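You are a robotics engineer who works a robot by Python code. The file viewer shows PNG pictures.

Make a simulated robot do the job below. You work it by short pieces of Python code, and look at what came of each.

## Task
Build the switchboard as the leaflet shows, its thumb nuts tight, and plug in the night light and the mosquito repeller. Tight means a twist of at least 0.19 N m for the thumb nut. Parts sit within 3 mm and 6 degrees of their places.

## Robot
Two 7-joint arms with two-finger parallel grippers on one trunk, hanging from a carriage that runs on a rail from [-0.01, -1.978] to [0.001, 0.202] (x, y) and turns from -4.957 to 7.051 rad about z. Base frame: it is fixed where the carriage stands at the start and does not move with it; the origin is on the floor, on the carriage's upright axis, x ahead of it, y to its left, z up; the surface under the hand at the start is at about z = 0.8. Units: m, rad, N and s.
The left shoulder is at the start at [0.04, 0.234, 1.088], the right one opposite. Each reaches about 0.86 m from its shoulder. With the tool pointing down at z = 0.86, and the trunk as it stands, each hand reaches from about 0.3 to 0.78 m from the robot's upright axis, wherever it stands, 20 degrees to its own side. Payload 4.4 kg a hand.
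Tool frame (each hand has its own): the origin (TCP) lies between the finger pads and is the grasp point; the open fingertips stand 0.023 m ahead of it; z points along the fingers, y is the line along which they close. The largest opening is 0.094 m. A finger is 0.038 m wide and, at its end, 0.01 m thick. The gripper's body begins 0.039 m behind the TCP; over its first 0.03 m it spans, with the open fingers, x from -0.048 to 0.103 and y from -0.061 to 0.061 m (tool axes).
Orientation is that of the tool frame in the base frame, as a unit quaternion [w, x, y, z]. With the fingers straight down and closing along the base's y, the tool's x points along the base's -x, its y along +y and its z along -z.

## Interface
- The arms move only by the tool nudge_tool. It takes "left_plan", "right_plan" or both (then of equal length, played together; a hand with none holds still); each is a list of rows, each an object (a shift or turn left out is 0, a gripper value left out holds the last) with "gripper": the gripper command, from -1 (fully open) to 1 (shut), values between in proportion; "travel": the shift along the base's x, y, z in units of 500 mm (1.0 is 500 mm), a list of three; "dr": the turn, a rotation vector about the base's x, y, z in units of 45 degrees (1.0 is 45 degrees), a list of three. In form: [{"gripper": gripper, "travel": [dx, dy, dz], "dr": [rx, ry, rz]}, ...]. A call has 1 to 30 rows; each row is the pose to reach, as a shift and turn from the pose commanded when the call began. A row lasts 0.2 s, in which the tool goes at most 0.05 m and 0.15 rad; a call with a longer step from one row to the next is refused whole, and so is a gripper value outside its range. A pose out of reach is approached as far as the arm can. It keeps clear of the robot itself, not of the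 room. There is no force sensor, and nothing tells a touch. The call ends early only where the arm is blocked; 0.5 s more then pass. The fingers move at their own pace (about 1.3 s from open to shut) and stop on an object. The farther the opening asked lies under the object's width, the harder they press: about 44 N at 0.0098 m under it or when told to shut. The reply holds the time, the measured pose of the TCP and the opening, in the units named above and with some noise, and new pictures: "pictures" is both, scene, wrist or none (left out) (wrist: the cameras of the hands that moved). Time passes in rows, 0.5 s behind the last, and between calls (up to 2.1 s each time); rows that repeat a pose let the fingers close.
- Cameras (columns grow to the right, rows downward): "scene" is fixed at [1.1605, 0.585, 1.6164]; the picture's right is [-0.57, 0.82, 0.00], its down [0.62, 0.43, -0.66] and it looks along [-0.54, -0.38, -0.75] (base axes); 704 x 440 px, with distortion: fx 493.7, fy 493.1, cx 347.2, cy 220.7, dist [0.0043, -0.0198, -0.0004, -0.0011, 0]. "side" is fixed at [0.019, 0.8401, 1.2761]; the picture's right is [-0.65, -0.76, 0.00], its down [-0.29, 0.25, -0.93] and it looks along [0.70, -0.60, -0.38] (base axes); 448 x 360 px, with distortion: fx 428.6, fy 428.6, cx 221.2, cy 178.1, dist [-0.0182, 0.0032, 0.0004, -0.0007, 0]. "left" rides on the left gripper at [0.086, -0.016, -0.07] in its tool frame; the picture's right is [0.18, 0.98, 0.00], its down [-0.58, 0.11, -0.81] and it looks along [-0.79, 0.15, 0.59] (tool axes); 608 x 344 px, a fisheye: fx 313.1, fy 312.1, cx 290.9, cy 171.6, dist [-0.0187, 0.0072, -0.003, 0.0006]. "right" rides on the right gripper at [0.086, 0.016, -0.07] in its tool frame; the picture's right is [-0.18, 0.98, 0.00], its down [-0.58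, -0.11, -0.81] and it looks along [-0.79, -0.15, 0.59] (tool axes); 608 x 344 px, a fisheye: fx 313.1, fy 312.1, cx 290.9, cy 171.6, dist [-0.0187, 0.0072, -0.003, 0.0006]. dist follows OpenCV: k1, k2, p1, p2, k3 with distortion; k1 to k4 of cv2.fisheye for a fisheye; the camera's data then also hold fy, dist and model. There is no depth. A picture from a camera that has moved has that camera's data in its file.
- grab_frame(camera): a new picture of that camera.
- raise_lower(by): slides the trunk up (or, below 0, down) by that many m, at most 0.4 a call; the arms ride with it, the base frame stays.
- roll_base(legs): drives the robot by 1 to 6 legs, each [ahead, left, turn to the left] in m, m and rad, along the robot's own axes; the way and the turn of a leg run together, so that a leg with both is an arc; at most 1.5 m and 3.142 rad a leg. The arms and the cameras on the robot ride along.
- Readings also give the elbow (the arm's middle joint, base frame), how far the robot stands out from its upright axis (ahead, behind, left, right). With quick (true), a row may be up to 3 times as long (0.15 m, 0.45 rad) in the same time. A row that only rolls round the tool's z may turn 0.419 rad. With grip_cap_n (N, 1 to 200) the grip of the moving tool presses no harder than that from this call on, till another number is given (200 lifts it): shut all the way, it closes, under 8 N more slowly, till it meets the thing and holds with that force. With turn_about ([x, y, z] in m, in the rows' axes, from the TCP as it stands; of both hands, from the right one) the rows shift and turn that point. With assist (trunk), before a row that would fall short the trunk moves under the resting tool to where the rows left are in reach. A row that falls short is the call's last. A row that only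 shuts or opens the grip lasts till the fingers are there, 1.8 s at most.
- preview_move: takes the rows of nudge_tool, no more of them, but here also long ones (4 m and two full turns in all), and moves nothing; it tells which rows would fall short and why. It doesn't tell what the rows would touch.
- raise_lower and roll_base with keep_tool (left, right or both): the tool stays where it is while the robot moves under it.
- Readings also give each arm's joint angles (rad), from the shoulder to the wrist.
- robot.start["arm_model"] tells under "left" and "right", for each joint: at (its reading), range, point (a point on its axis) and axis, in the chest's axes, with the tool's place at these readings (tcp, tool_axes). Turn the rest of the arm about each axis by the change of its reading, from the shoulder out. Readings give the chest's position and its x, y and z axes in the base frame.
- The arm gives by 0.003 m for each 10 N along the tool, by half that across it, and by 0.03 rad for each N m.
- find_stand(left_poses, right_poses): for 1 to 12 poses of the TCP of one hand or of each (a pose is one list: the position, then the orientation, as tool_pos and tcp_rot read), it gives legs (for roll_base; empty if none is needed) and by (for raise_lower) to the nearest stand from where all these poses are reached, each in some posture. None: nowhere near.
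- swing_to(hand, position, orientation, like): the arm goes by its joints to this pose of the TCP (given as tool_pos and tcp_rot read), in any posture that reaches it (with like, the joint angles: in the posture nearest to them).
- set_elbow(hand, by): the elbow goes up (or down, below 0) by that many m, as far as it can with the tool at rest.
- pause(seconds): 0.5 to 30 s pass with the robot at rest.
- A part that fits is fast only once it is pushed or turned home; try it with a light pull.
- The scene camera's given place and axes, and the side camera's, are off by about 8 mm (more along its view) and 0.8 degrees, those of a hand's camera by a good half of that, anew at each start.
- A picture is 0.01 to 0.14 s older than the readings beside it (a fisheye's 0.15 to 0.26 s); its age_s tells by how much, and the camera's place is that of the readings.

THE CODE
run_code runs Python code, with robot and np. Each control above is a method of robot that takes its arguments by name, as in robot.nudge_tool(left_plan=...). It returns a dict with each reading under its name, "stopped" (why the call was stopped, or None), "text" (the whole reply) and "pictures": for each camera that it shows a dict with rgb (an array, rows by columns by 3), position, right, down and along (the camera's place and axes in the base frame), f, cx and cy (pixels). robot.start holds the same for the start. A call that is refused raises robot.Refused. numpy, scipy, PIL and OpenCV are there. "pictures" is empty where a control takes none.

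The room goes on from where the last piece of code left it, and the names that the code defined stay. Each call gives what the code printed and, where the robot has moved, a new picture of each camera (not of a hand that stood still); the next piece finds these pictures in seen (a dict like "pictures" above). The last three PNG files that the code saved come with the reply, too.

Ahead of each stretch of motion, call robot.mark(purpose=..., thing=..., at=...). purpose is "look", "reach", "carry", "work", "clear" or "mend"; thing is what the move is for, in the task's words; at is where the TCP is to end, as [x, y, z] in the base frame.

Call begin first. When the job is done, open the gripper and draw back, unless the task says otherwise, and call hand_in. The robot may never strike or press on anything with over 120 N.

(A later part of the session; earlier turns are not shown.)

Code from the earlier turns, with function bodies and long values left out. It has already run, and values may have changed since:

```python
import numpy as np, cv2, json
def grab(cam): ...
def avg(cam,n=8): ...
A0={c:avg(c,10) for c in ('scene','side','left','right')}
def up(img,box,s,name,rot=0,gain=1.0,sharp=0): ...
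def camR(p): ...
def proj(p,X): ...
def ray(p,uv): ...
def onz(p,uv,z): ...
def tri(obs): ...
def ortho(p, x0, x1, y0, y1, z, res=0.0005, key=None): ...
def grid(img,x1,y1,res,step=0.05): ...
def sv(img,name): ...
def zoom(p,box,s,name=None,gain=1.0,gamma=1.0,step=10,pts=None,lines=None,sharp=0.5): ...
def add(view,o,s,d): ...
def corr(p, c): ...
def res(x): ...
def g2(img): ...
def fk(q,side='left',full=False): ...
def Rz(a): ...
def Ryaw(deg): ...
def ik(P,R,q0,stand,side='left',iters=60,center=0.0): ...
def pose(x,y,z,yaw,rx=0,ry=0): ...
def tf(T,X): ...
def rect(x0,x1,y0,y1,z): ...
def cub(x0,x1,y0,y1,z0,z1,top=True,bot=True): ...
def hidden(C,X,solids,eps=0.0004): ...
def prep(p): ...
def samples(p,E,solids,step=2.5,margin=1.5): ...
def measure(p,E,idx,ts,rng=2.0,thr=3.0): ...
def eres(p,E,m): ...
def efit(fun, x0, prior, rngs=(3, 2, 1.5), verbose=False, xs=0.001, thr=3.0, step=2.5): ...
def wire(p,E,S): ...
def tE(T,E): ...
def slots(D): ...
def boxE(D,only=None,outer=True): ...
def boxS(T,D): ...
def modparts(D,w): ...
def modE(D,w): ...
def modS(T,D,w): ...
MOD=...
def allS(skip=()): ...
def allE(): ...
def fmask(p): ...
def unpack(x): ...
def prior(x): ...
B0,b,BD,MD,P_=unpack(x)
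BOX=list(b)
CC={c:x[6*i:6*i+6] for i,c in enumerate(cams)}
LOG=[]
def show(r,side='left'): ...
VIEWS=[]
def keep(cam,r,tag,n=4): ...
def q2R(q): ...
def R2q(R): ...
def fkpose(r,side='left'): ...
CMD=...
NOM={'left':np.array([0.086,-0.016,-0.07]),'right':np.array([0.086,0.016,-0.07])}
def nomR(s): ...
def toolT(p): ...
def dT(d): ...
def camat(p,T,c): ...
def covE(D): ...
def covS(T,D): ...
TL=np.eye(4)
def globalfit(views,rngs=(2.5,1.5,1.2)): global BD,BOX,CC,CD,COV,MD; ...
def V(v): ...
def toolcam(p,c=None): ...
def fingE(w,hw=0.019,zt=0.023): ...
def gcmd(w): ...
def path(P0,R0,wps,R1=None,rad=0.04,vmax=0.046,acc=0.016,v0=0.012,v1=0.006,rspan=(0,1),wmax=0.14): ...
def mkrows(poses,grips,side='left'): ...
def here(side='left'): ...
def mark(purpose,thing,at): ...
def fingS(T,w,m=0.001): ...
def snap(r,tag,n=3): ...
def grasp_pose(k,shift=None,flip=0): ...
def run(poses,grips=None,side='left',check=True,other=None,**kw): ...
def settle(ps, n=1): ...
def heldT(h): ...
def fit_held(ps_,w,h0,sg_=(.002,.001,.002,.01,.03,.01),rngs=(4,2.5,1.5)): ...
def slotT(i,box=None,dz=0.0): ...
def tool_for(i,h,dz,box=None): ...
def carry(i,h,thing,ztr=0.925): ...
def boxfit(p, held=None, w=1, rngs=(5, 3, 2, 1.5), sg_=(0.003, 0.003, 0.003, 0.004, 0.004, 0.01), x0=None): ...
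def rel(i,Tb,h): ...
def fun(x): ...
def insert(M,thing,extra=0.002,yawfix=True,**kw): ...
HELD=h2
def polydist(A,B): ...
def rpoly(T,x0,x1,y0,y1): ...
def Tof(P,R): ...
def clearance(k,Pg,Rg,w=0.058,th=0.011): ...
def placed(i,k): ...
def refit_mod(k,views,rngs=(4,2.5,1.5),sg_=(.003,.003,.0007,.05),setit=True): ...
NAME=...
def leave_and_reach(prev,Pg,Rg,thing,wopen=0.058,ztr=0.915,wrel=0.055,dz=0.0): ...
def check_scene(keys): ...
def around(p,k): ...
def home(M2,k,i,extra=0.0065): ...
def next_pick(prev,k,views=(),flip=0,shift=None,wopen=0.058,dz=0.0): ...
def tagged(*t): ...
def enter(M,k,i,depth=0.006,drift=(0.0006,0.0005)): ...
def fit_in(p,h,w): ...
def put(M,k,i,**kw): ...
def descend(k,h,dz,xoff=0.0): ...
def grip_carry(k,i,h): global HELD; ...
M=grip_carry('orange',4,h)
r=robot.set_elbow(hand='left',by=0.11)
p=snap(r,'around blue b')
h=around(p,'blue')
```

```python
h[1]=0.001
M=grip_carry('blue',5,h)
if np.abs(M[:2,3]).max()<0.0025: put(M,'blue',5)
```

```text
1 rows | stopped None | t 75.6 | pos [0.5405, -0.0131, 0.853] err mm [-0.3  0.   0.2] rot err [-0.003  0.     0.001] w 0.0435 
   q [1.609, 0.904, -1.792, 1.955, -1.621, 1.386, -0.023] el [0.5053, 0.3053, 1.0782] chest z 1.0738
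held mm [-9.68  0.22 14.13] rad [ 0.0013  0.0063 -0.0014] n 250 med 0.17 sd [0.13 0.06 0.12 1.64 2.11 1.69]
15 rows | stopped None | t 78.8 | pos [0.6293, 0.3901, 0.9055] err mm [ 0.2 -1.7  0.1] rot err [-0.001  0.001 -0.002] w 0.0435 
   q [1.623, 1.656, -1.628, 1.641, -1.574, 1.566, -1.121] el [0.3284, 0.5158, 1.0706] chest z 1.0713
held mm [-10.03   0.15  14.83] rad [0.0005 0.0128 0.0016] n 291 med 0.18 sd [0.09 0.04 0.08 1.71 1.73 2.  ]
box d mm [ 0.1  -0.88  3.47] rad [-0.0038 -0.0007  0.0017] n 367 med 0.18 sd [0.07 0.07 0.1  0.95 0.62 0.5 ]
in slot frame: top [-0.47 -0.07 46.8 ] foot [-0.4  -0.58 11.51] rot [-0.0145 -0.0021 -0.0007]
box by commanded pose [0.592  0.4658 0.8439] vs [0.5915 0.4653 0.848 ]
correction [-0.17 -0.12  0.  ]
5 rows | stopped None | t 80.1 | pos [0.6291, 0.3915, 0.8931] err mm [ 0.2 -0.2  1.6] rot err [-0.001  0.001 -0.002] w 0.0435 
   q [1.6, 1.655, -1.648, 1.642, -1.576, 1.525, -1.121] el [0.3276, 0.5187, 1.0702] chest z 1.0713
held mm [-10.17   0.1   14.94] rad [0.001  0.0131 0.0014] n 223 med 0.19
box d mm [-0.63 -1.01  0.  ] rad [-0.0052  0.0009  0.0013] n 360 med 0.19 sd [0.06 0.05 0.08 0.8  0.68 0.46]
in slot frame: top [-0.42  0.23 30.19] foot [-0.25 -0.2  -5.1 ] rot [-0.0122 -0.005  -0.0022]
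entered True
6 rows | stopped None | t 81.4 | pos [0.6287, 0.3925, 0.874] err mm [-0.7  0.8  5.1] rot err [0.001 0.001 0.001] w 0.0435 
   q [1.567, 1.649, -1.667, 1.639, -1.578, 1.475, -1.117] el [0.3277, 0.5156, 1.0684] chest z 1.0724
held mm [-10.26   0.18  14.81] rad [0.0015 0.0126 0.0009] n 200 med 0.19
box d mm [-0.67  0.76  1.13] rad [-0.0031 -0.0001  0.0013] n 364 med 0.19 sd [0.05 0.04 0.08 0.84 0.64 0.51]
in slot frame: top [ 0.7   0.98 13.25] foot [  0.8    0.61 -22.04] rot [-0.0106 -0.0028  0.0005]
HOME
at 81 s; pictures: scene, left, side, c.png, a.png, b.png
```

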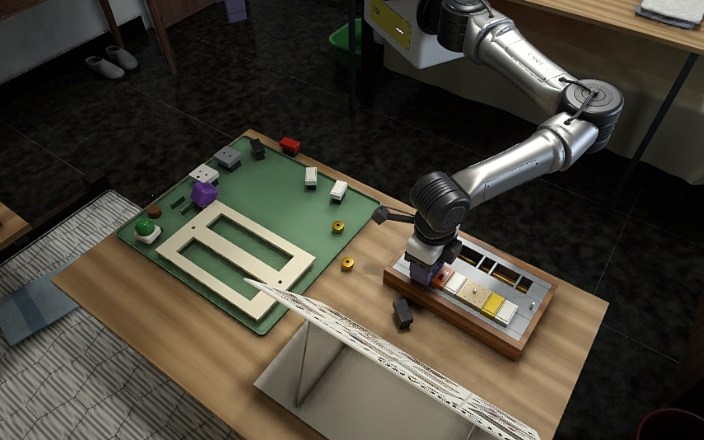

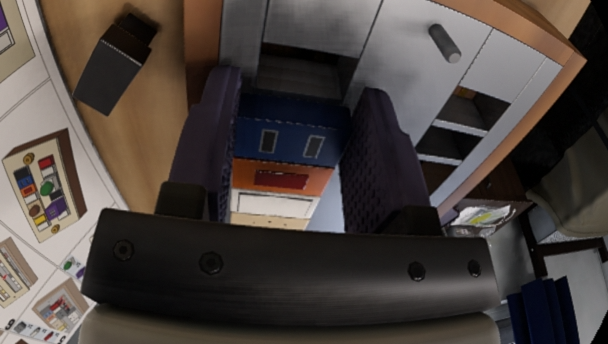

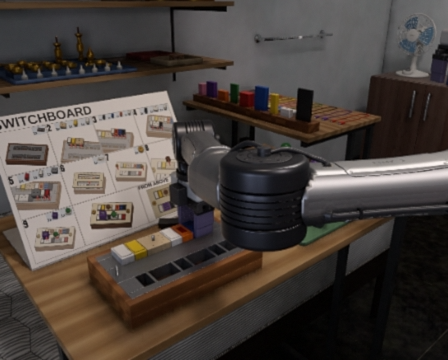

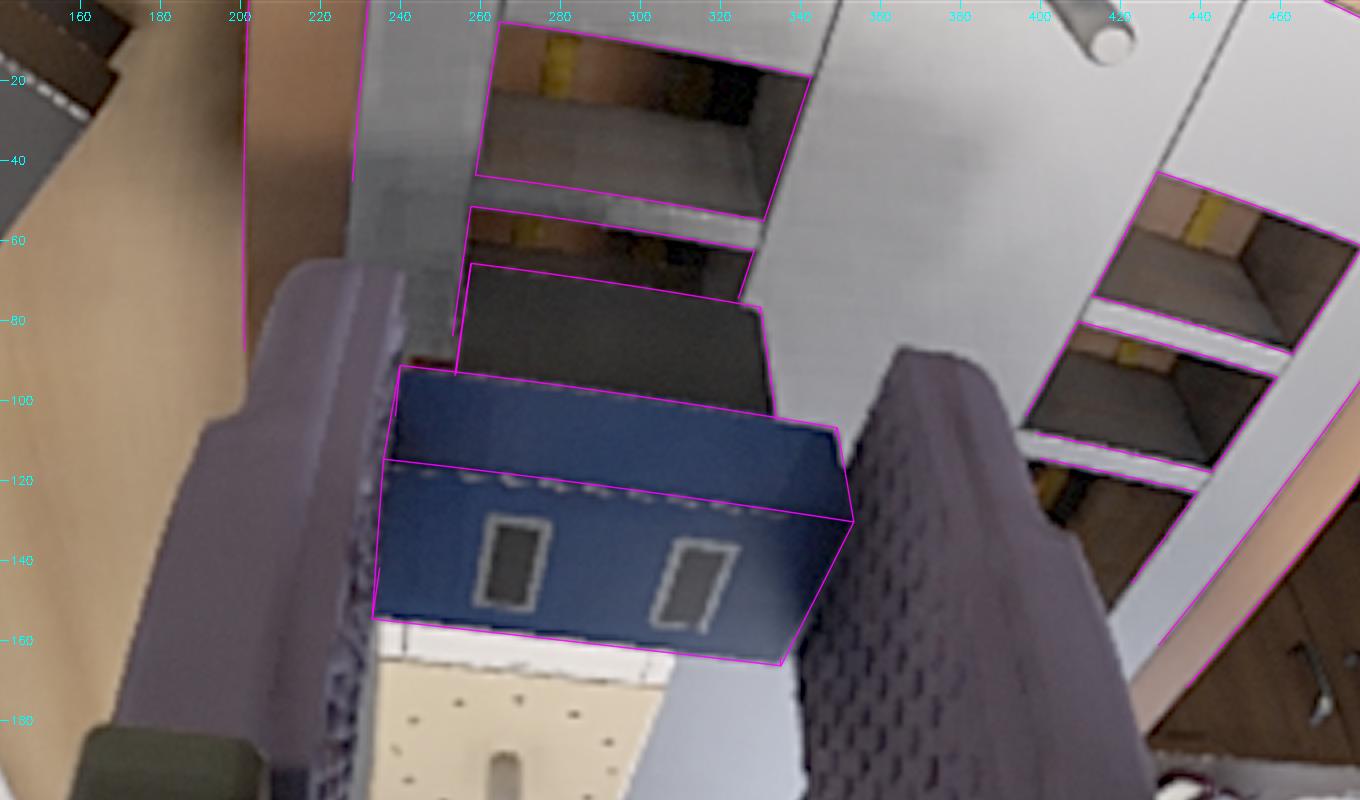

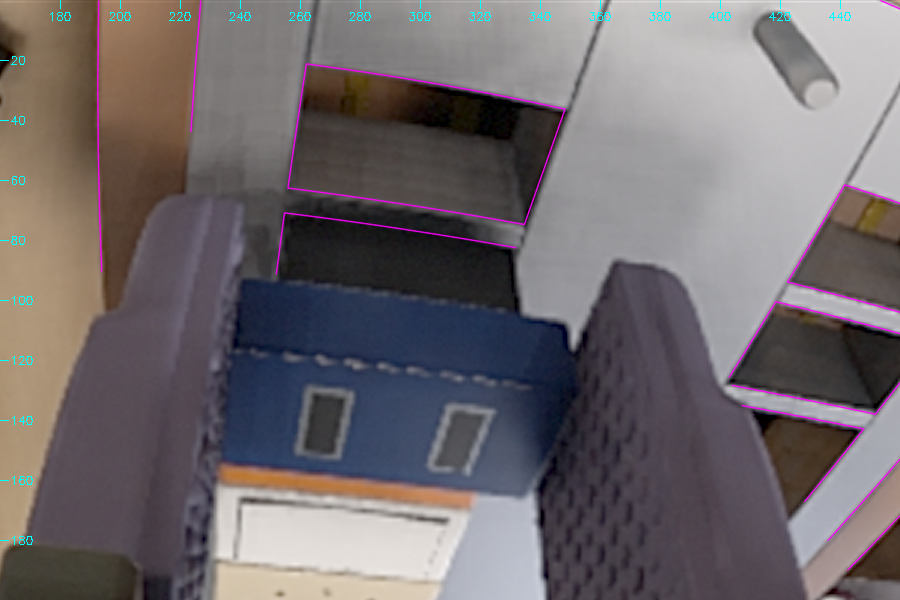

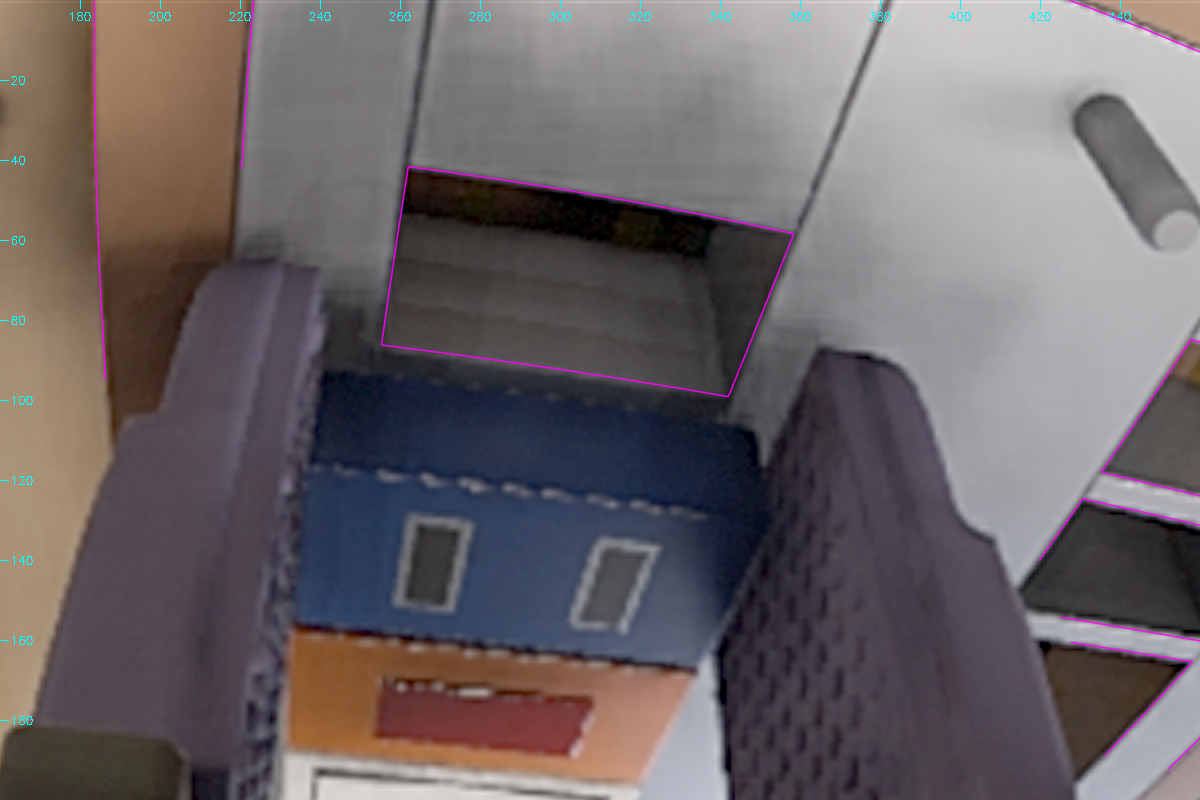

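```python
s=check_scene(0);sc=V(s);T=Tof(np.array(LOG[-1]['left_tool_pos']),here()[1])
Tc=np.eye(4);Tc[:3,:3]=nomR('left').T;Tc[:3,3]=NOM['left']
Eh=tE(T@Tc,cub(-0.016,0.016,-0.014,0.014,-0.022,0.002))
zoom(s,(360,170,480,300),10,'a.png',gamma=0.6,lines=wire(sc,Eh,[])+wire(sc,tE(T,cub(-0.048,0.103,-0.061,0.061,-0.069,-0.039)),[]))
p=VIEWS[-1];pv=camat(p,Tof(np.array(LOG[-1]['left_tool_pos']),here()[1]),CC['left'])
EL=tE(TL,[((0,0,0),(0,0.425,0)),((0,0,0),(0,0,0.30))])
zoom(p,(0,0,200,300),4.5,'b.png',gamma=0.7,lines=wire(pv,EL,[])+wire(pv,tE(pose(*MOD['k2'][:4]),modE(MD,1)),modS(pose(*MOD['k2'][:4]),MD,1)),step=20)
```

```text
at 81 s; pictures: a.png, b.png
```

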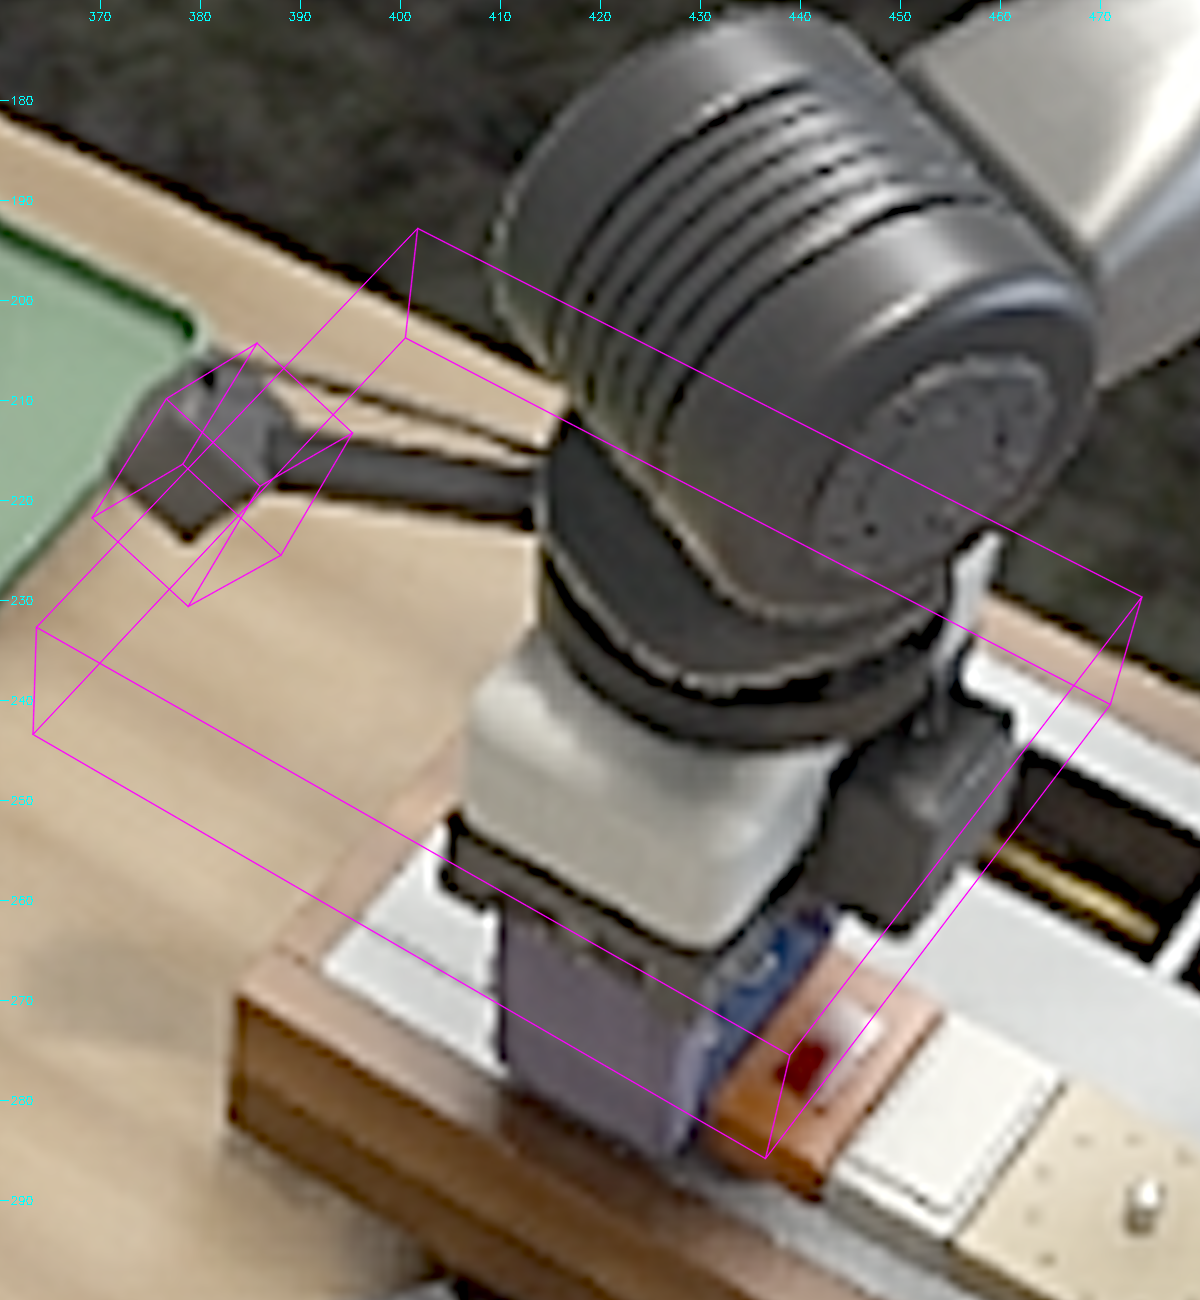

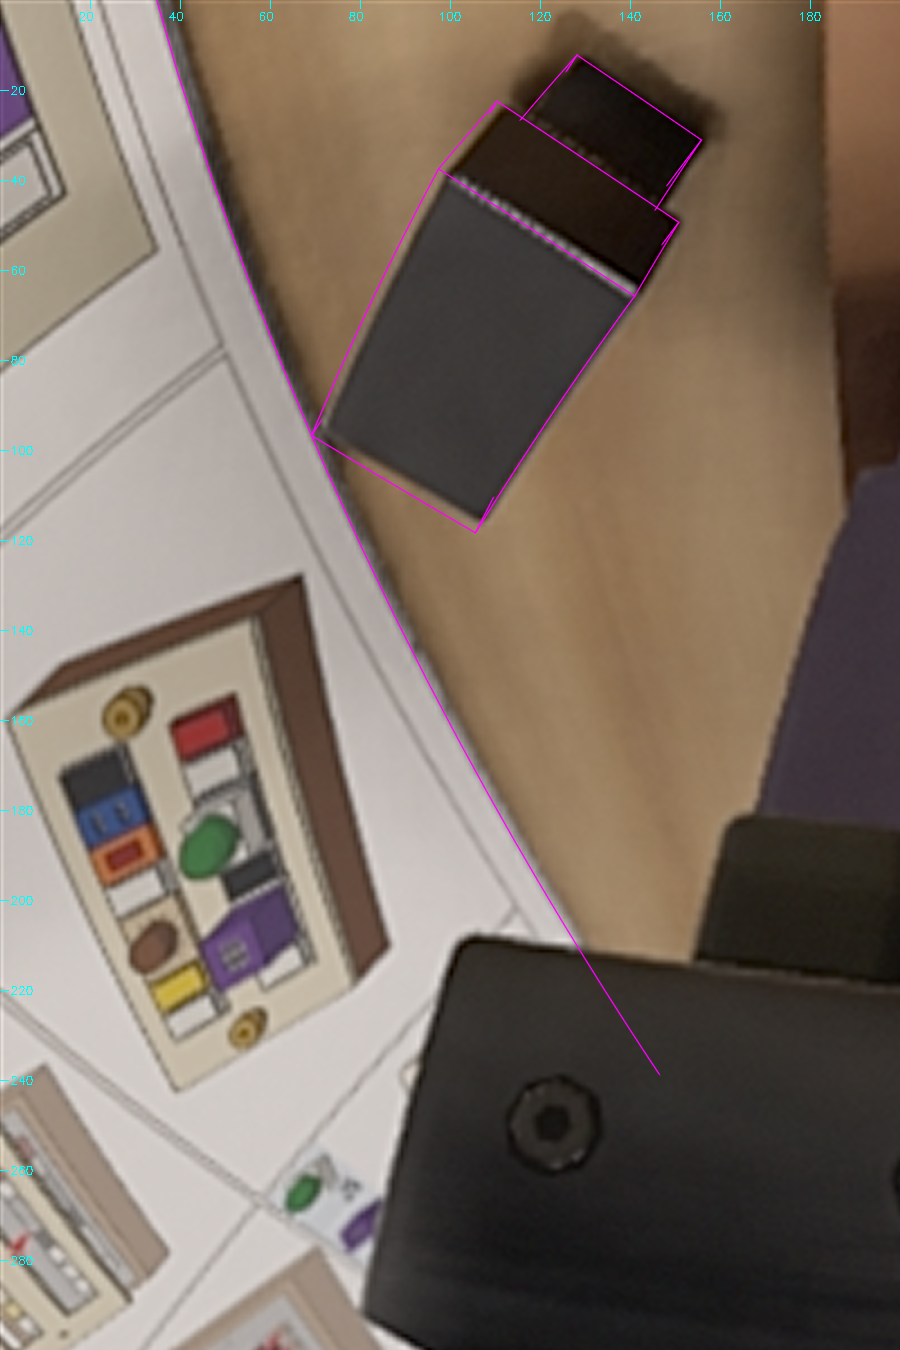

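```python
HOUS=tf(Tc,np.array([[x,y,z] for x in(-.016,.016) for y in(-.014,.014) for z in(-.028,.002)]))
HAND=np.r_[HOUS,[[x,y,z] for x in(-.03,.03) for y in(-.061,.061) for z in(-.039,-.09)],[[x,y,0.023] for x in(-.019,.019) for y in(-.041,.041)]]
def leafgap(P,R):
    X=tf(np.linalg.inv(TL),tf(Tof(P,R),HAND));return (-X[:,0]).round(4)
print(HOUS)
pq=dict(p);pq['T']=Tof(np.array(LOG[-1]['left_tool_pos']),here()[1]);pq['d']=np.zeros(6)
refit_mod('k2',[pq,A0['scene'],A0['side']])
Pg,Rg=grasp_pose('k2');print(Pg,clearance('k2',Pg,Rg),leafgap(Pg,Rg))
```

```text
[[ 0.1134 -0.0374 -0.0753]
 [ 0.0896 -0.033  -0.0575]
 [ 0.0971 -0.0344 -0.0979]
 [ 0.0733 -0.0299 -0.0801]
 [ 0.1193 -0.0059 -0.0753]
 [ 0.0955 -0.0015 -0.0575]
 [ 0.103  -0.0029 -0.0979]
 [ 0.0792  0.0015 -0.0801]]
k2 moved mm [ 0.1  1.1 -2.2] deg 0.04 n 290 med 0.24
[0.7263 0.3926 0.8465] {} [0.0079 0.0174 0.0317 0.0411 0.0216 0.0311 0.0453 0.0548 0.0721 0.0974 0.1403 0.1656 0.0322 0.0575 0.1004 0.1257 0.0453 0.0911 0.02   0.0658]
at 81 s; pictures: none, as the robot has not moved
```

```python
MOD['k2'][2]=0.8350;MOD['k2'][0]=0.7190;MOD['k2'][1]=0.3977
h=next_pick('blue','k2',shift=0.008)
```

```text
k2 moved mm [ 0.2 -1.2 -0.1] deg 0.85 n 63 med 0.31
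[0.7252 0.3926 0.8485] {'box': np.float64(11.9)}
2 rows | stopped None | t 82.4 | pos [0.6297, 0.391, 0.8746] err mm [ 0.3 -0.7  0.6] rot err [ 0.001  0.001 -0.002] w 0.0547 
   q [1.566, 1.649, -1.665, 1.639, -1.578, 1.473, -1.117] el [0.3277, 0.5156, 1.0684] chest z 1.0722
11 rows | stopped None | t 85.0 | pos [0.7262, 0.3917, 0.8488] err mm [ 1.  -0.9  0.3] rot err [ 0.001 -0.003  0.   ] w 0.0577 
   q [1.435, 1.384, -1.6, 1.183, -1.532, 1.408, -0.387] el [0.4107, 0.4565, 1.0603] chest z 1.0764
around: mm [-8.5   1.01 13.83] rad [0.0017 0.0026 0.0081] n 260 med 0.17
at 85 s; pictures: scene, left, side, a.png
```

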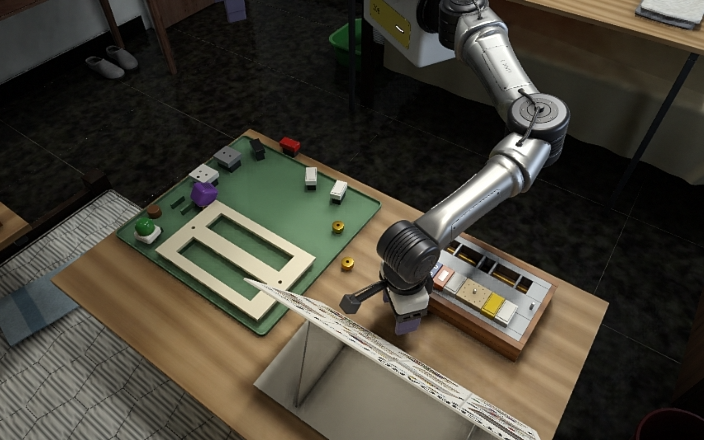

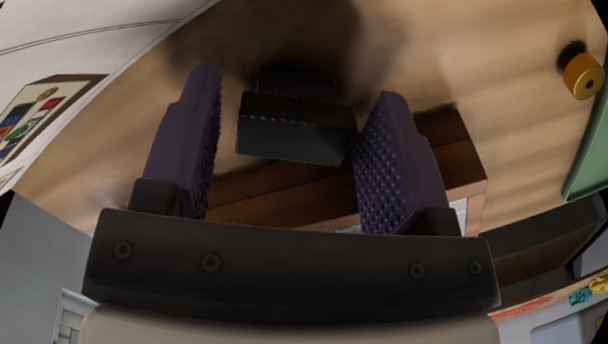

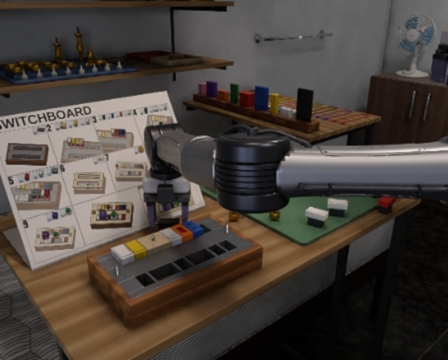

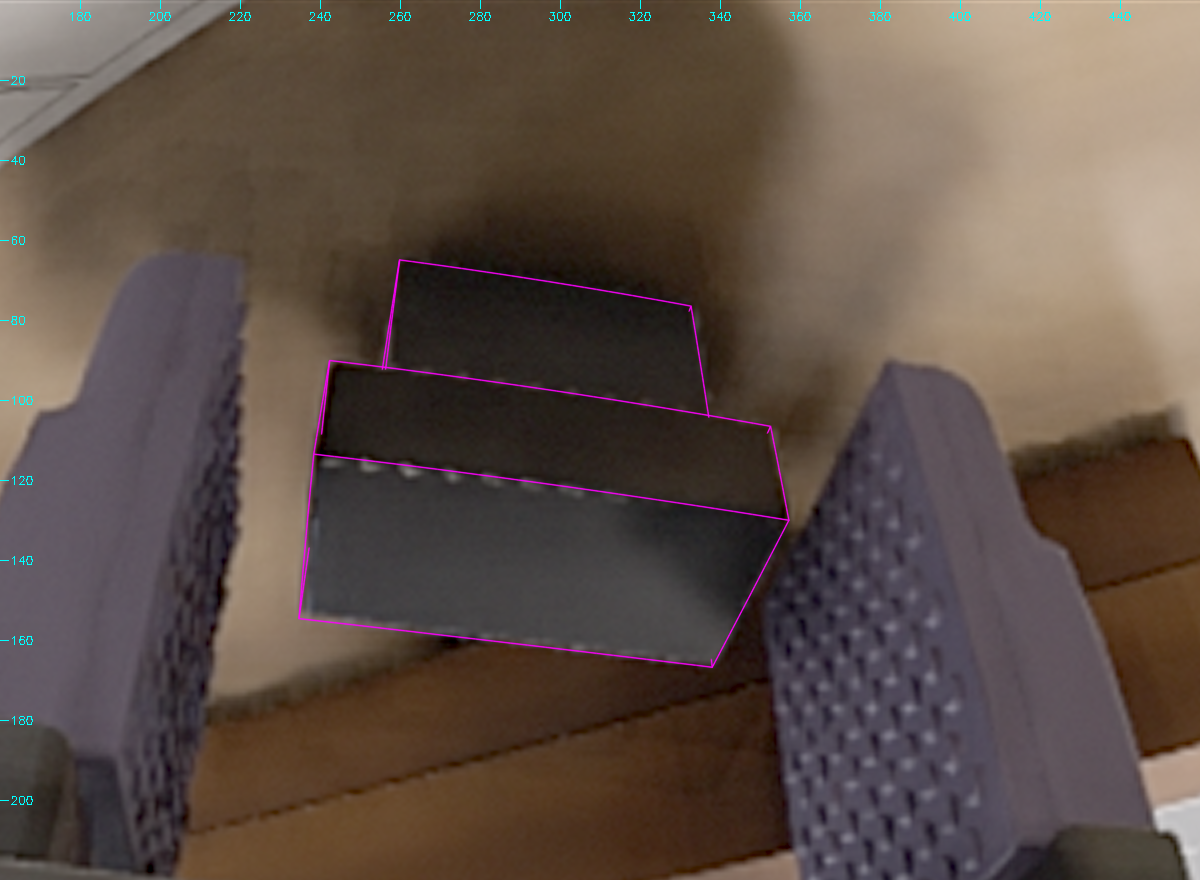

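```python
M=grip_carry('k2',6,h)
if np.abs(M[:2,3]).max()<0.0025: put(M,'k2',6)
```

```text
1 rows | stopped None | t 86.3 | pos [0.7262, 0.3917, 0.8487] err mm [ 1.  -0.9  0.2] rot err [ 0.001 -0.003  0.   ] w 0.044 
   q [1.435, 1.384, -1.6, 1.183, -1.532, 1.408, -0.387] el [0.4077, 0.4575, 1.0594] chest z 1.0764
held mm [-8.52  0.34 13.94] rad [ 0.0017  0.0028 -0.0003] n 257 med 0.17 sd [0.11 0.04 0.11 1.52 2.03 1.61]
11 rows | stopped None | t 88.8 | pos [0.6275, 0.3683, 0.9049] err mm [-0.8  0.3 -0.3] rot err [-0.004  0.001  0.004] w 0.044 
   q [1.482, 1.634, -1.513, 1.684, -1.566, 1.538, -1.051] el [0.3371, 0.5143, 1.0784] chest z 1.0764
held mm [-8.82  0.32 14.53] rad [0.0023 0.0139 0.0001] n 274 med 0.2 sd [0.09 0.04 0.08 1.56 1.64 1.87]
box d mm [-0.56  0.31  2.02] rad [-0.0024 -0.0005  0.0003] n 279 med 0.19 sd [0.08 0.1  0.12 1.22 0.84 0.65]
in slot frame: top [-0.24 -0.18 44.67] foot [-0.11 -0.82  9.37] rot [-0.0179 -0.0036  0.0043]
box by commanded pose [0.592  0.4661 0.8464] vs [0.5915 0.4653 0.848 ]
correction [-0.47  0.08  0.  ]
5 rows | stopped None | t 90.0 | pos [0.6284, 0.3677, 0.8919] err mm [ 0.6 -0.3  0.7] rot err [ 0.003 -0.    -0.002] w 0.044 
   q [1.459, 1.634, -1.529, 1.686, -1.573, 1.501, -1.056] el [0.3352, 0.5111, 1.0741] chest z 1.0764
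held mm [-9.    0.29 14.72] rad [0.0023 0.014  0.0002] n 199 med 0.17
box d mm [ 0.05 -0.01  1.8 ] rad [ 0.0002 -0.0066  0.001 ] n 277 med 0.19 sd [0.07 0.09 0.13 1.28 0.84 0.6 ]
in slot frame: top [-0.22  0.87 30.72] foot [-0.13  0.27 -4.57] rot [-0.017  -0.0026 -0.0033]
entered True
6 rows | stopped None | t 91.3 | pos [0.6279, 0.3691, 0.8747] err mm [-0.2  1.5  6.1] rot err [ 0.003 -0.    -0.002] w 0.044 
   q [1.428, 1.627, -1.548, 1.679, -1.576, 1.452, -1.054] el [0.335, 0.51, 1.0767] chest z 1.0763
held mm [-8.73  0.27 14.32] rad [ 0.0027  0.0136 -0.    ] n 188 med 0.14
box d mm [-0.29  0.77  0.29] rad [-0.0045 -0.      0.0007] n 261 med 0.19 sd [0.07 0.08 0.13 1.31 0.82 0.69]
in slot frame: top [ 0.55  0.97 13.14] foot [  0.76   0.55 -22.15] rot [-0.0117 -0.0061 -0.0026]
HOME
at 91 s; pictures: scene, left, side, c.png, a.png, b.png
```

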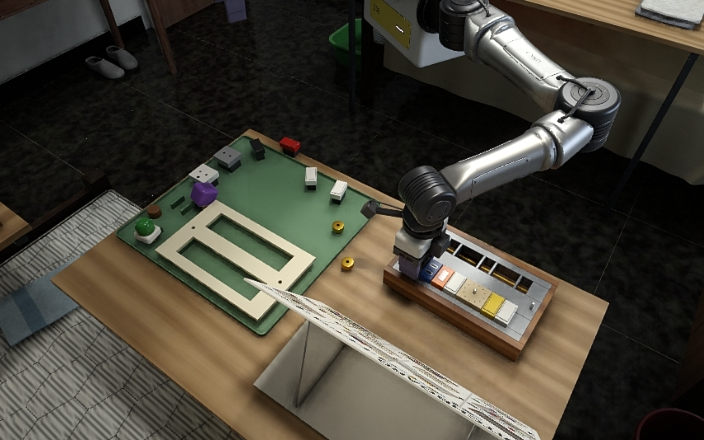

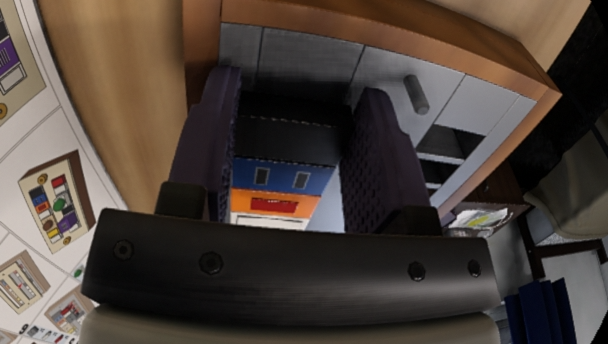

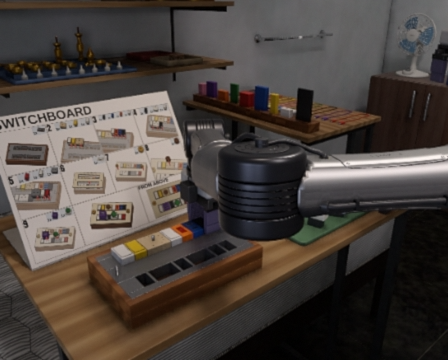

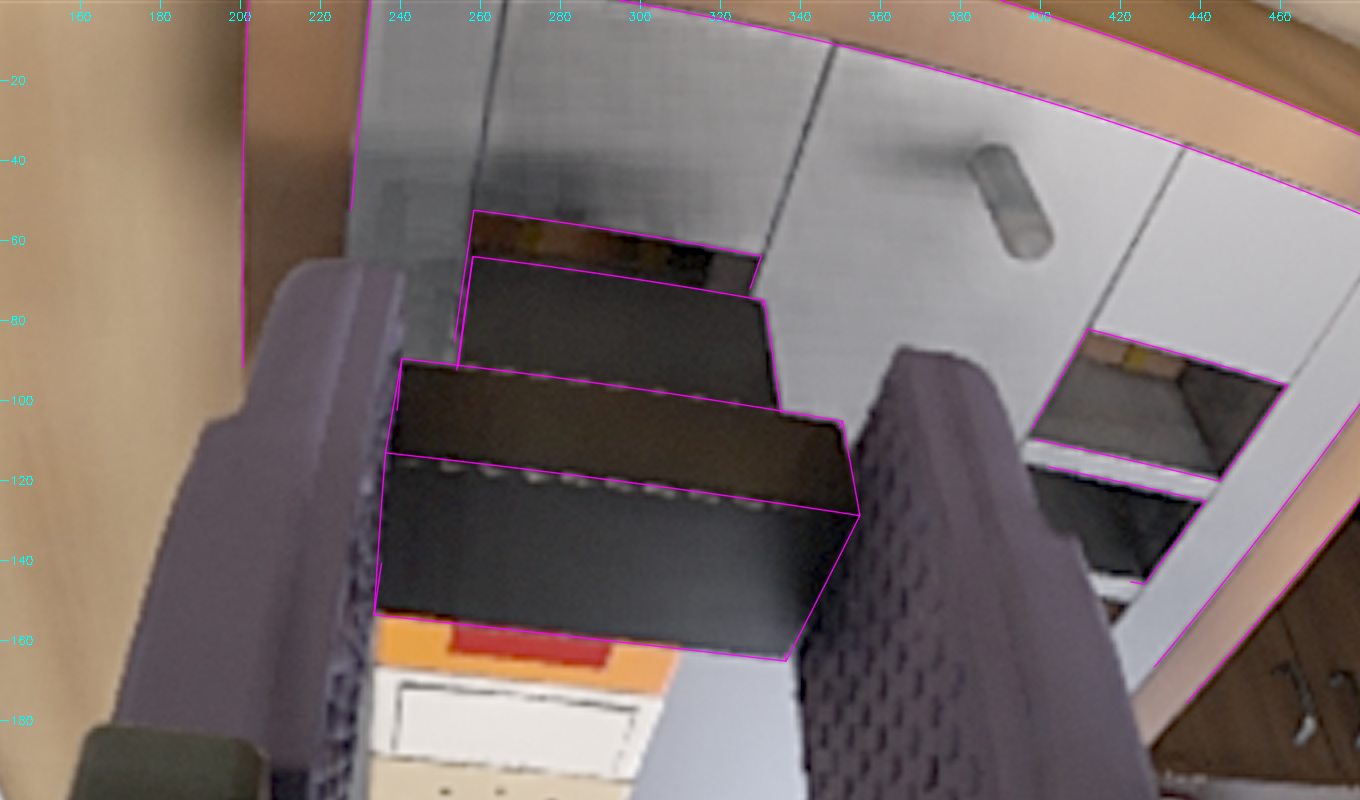

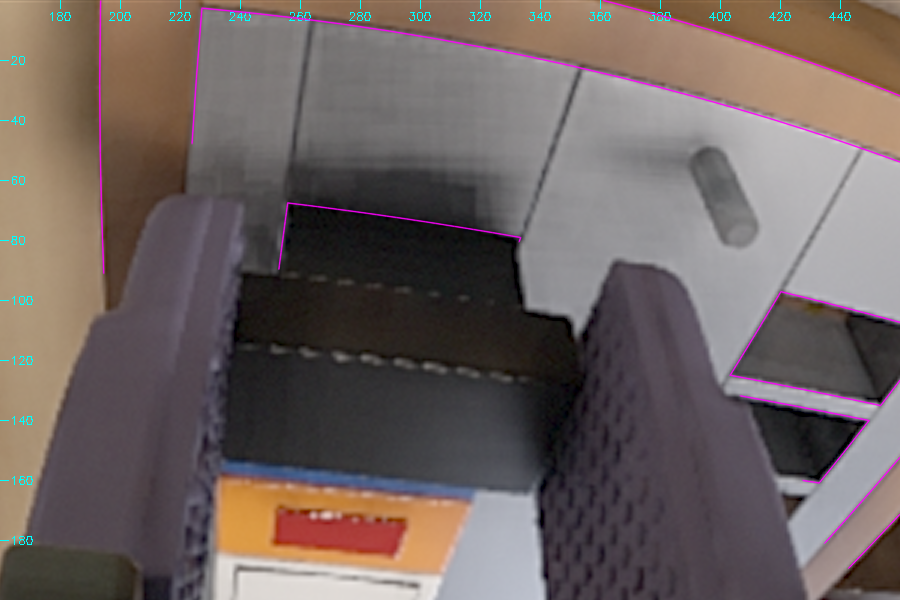

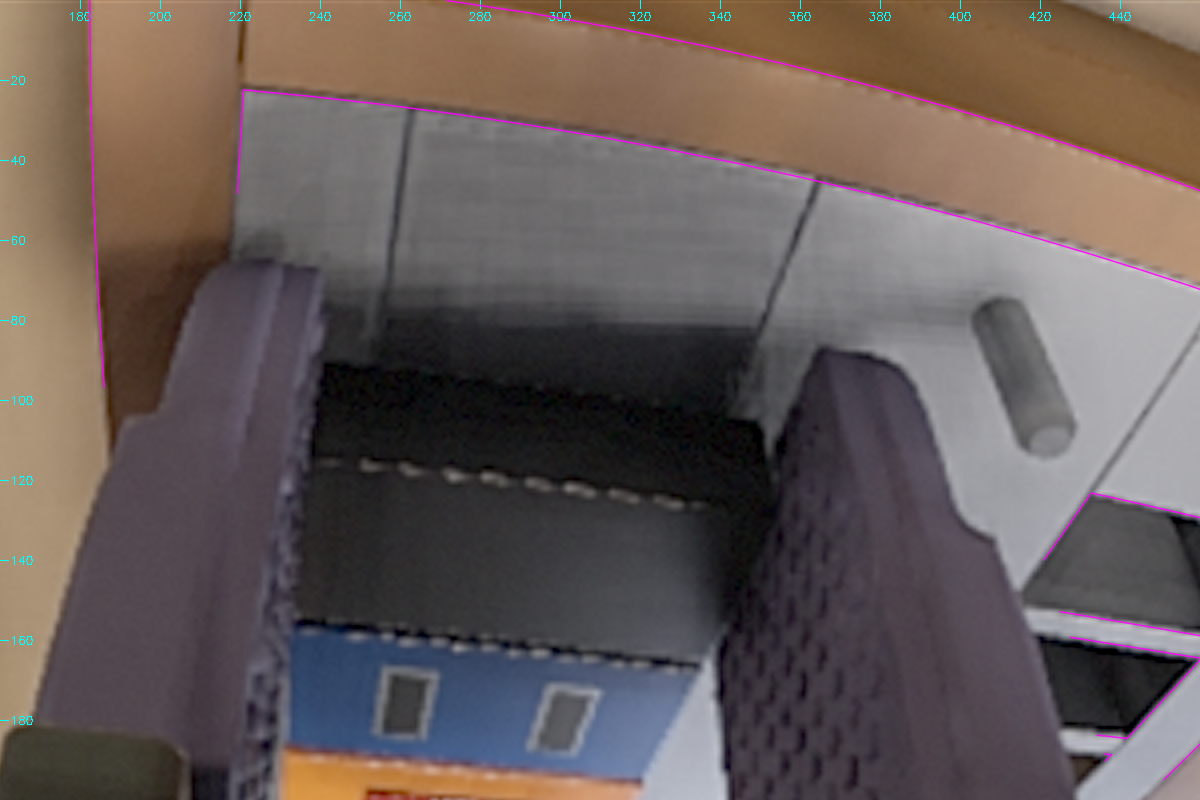

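```python
def next_pick(prev,k,views=(),flip=0,shift=None,wopen=0.058,dz=0.0,wrel=0.053):
    s=check_scene(0);x=refit_mod(k,[s],setit=False)
    assert np.linalg.norm(x[:2]-np.array(MOD[k][:2]))<0.003
    if views: refit_mod(k,list(views)+[A0['scene'],A0['side']])
    Pg,Rg=grasp_pose(k,shift,flip);print(Pg,clearance(k,Pg,Rg,wopen))
    r=leave_and_reach(NAME[prev],Pg,Rg,NAME[k],wopen=wopen,dz=dz,wrel=wrel)
    p=snap(r,'around '+k);return around(p,k)
h=next_pick('k2','w2',wrel=0.051)
```

```text
w2 moved mm [-0.3 -0.7  0. ] deg -0.29 n 47 med 0.13
[0.5404 0.1151 0.8528] {}
2 rows | stopped None | t 92.6 | pos [0.629, 0.3671, 0.8748] err mm [ 0.9 -0.5  0.1] rot err [ 0.003 -0.    -0.002] w 0.0509 
   q [1.426, 1.625, -1.545, 1.679, -1.578, 1.456, -1.054] el [0.3373, 0.51, 1.0745] chest z 1.0756
12 rows | stopped None | t 95.3 | pos [0.5394, 0.115, 0.853] err mm [-1.  -0.1  0.2] rot err [ 0.     0.    -0.004] w 0.0578 
   q [1.417, 1.262, -1.588, 2.103, -1.695, 1.452, 0.044] el [0.439, 0.4226, 1.057] chest z 1.0793
around: mm [-9.72  0.16 13.71] rad [0.0025 0.0025 0.0082] n 285 med 0.13
at 95 s; pictures: scene, left, side, a.png
```

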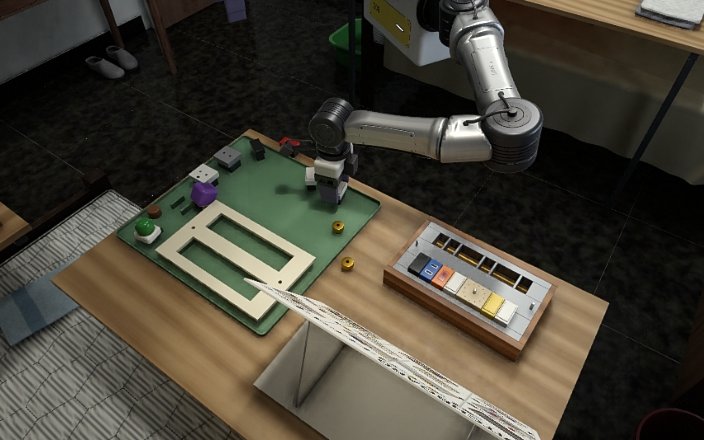

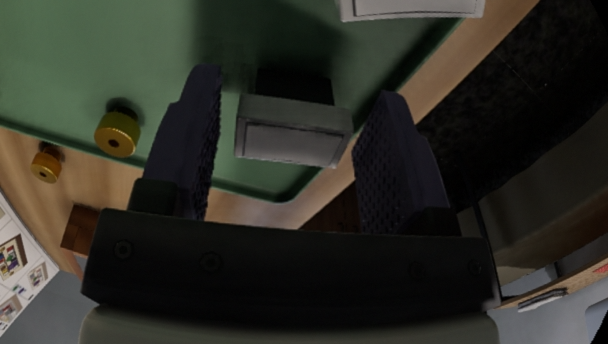

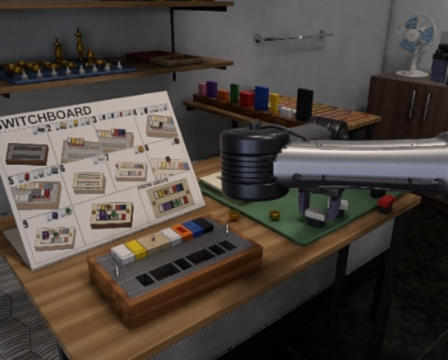

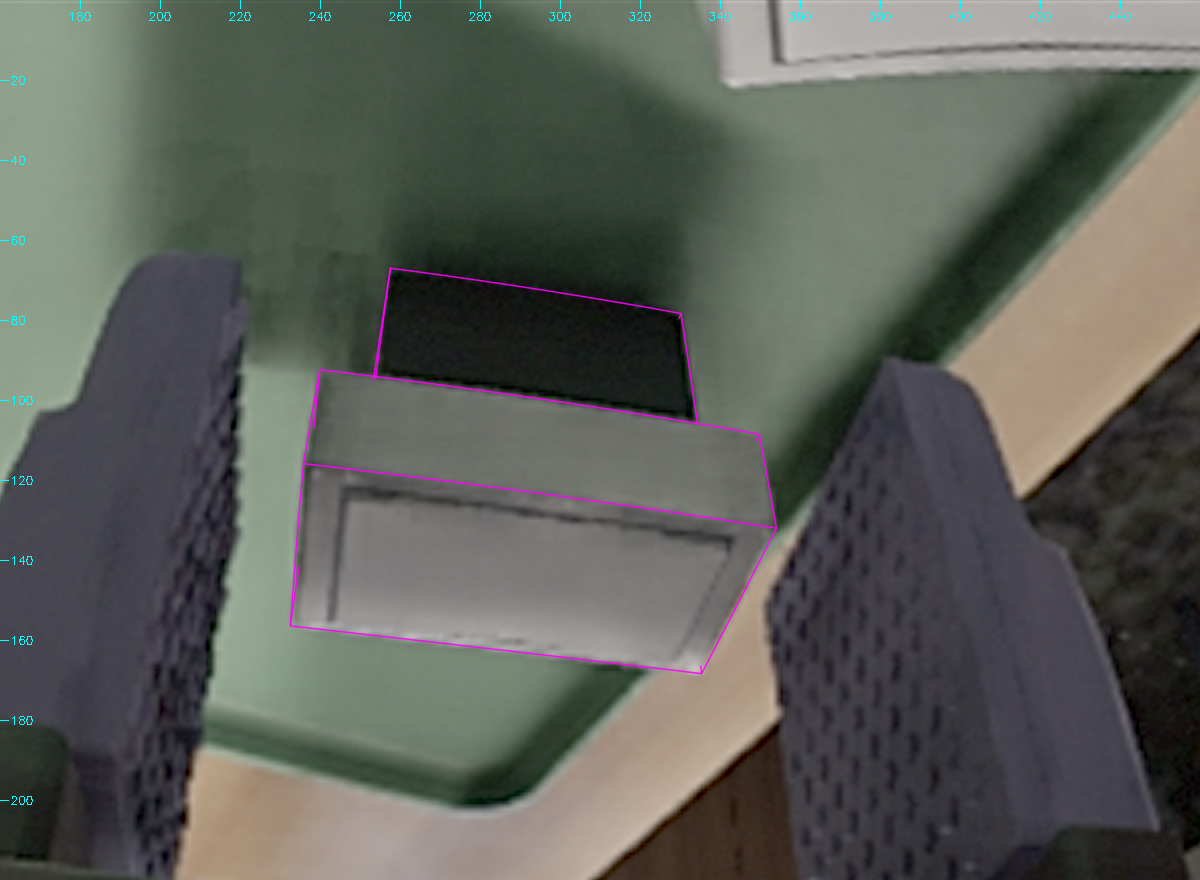

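```python
M=grip_carry('w2',7,h)
if np.abs(M[:2,3]).max()<0.0025: put(M,'w2',7)
```

```text
1 rows | stopped None | t 96.4 | pos [0.5396, 0.1149, 0.8532] err mm [-0.8 -0.2  0.4] rot err [0. 0. 0.] w 0.0437 
   q [1.417, 1.262, -1.587, 2.103, -1.695, 1.454, 0.051] el [0.439, 0.4226, 1.057] chest z 1.0793
held mm [-9.5   0.34 14.07] rad [ 0.0015 -0.0031  0.0024] n 292 med 0.2 sd [0.07 0.03 0.07 1.31 1.75 1.4 ]
15 rows | stopped None | t 99.6 | pos [0.5549, 0.5451, 0.9049] err mm [ 0.4  0.5 -0.4] rot err [ 0.001 -0.001 -0.002] w 0.0437 
   q [1.522, 1.941, -1.557, 1.564, -1.553, 1.538, -1.485] el [0.2263, 0.5531, 1.079] chest z 1.0717
held mm [-10.11   0.25  14.88] rad [-0.0016  0.0059  0.001 ] n 291 med 0.17 sd [0.08 0.04 0.08 1.48 1.9  1.73]
box d mm [-1.39 -1.31  5.23] rad [-0.0009 -0.0033 -0.0001] n 183 med 0.19 sd [0.13 0.08 0.1  1.09 1.74 0.95]
in slot frame: top [-1.07 -0.62 47.55] foot [-1.05 -0.89 12.25] rot [-0.0076 -0.0007 -0.0034]
box by commanded pose [0.5927 0.4667 0.8426] vs [0.5915 0.4653 0.848 ]
correction [0.49 0.27 0.  ]
5 rows | stopped None | t 100.8 | pos [0.5559, 0.5443, 0.8924] err mm [ 0.9 -0.6  0.8] rot err [ 0.     0.    -0.004] w 0.0437 
   q [1.511, 1.936, -1.59, 1.559, -1.55, 1.496, -1.487] el [0.2308, 0.5525, 1.0756] chest z 1.0717
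held mm [-10.23   0.36  14.95] rad [-0.0021  0.0063  0.0012] n 234 med 0.22
box d mm [ 1.68 -1.56 -0.63] rad [-0.0171 -0.0039 -0.0032] n 155 med 0.21 sd [0.14 0.08 0.11 1.18 1.55 0.92]
in slot frame: top [-0.22  1.92 29.29] foot [ 0.31  1.58 -6.  ] rot [-0.0096 -0.0148 -0.006 ]
entered True
6 rows | stopped None | t 102.1 | pos [0.5558, 0.5446, 0.8753] err mm [0.5 0.9 6.3] rot err [ 0.004  0.001 -0.003] w 0.0437 
   q [1.496, 1.93, -1.632, 1.559, -1.545, 1.44, -1.48] el [0.2289, 0.5525, 1.0765] chest z 1.0728
held mm [-10.3    0.33  14.91] rad [-0.0011  0.0062  0.0007] n 225 med 0.21
box d mm [-0.57 -0.26 -0.11] rad [-0.001   0.0025  0.004 ] n 195 med 0.14 sd [0.16 0.06 0.11 0.96 1.08 1.15]
in slot frame: top [ 0.9   0.93 13.1 ] foot [  0.87   0.95 -22.2 ] rot [0.0008 0.0008 0.0039]
HOME
at 102 s; pictures: scene, left, side, c.png, a.png, b.png
```

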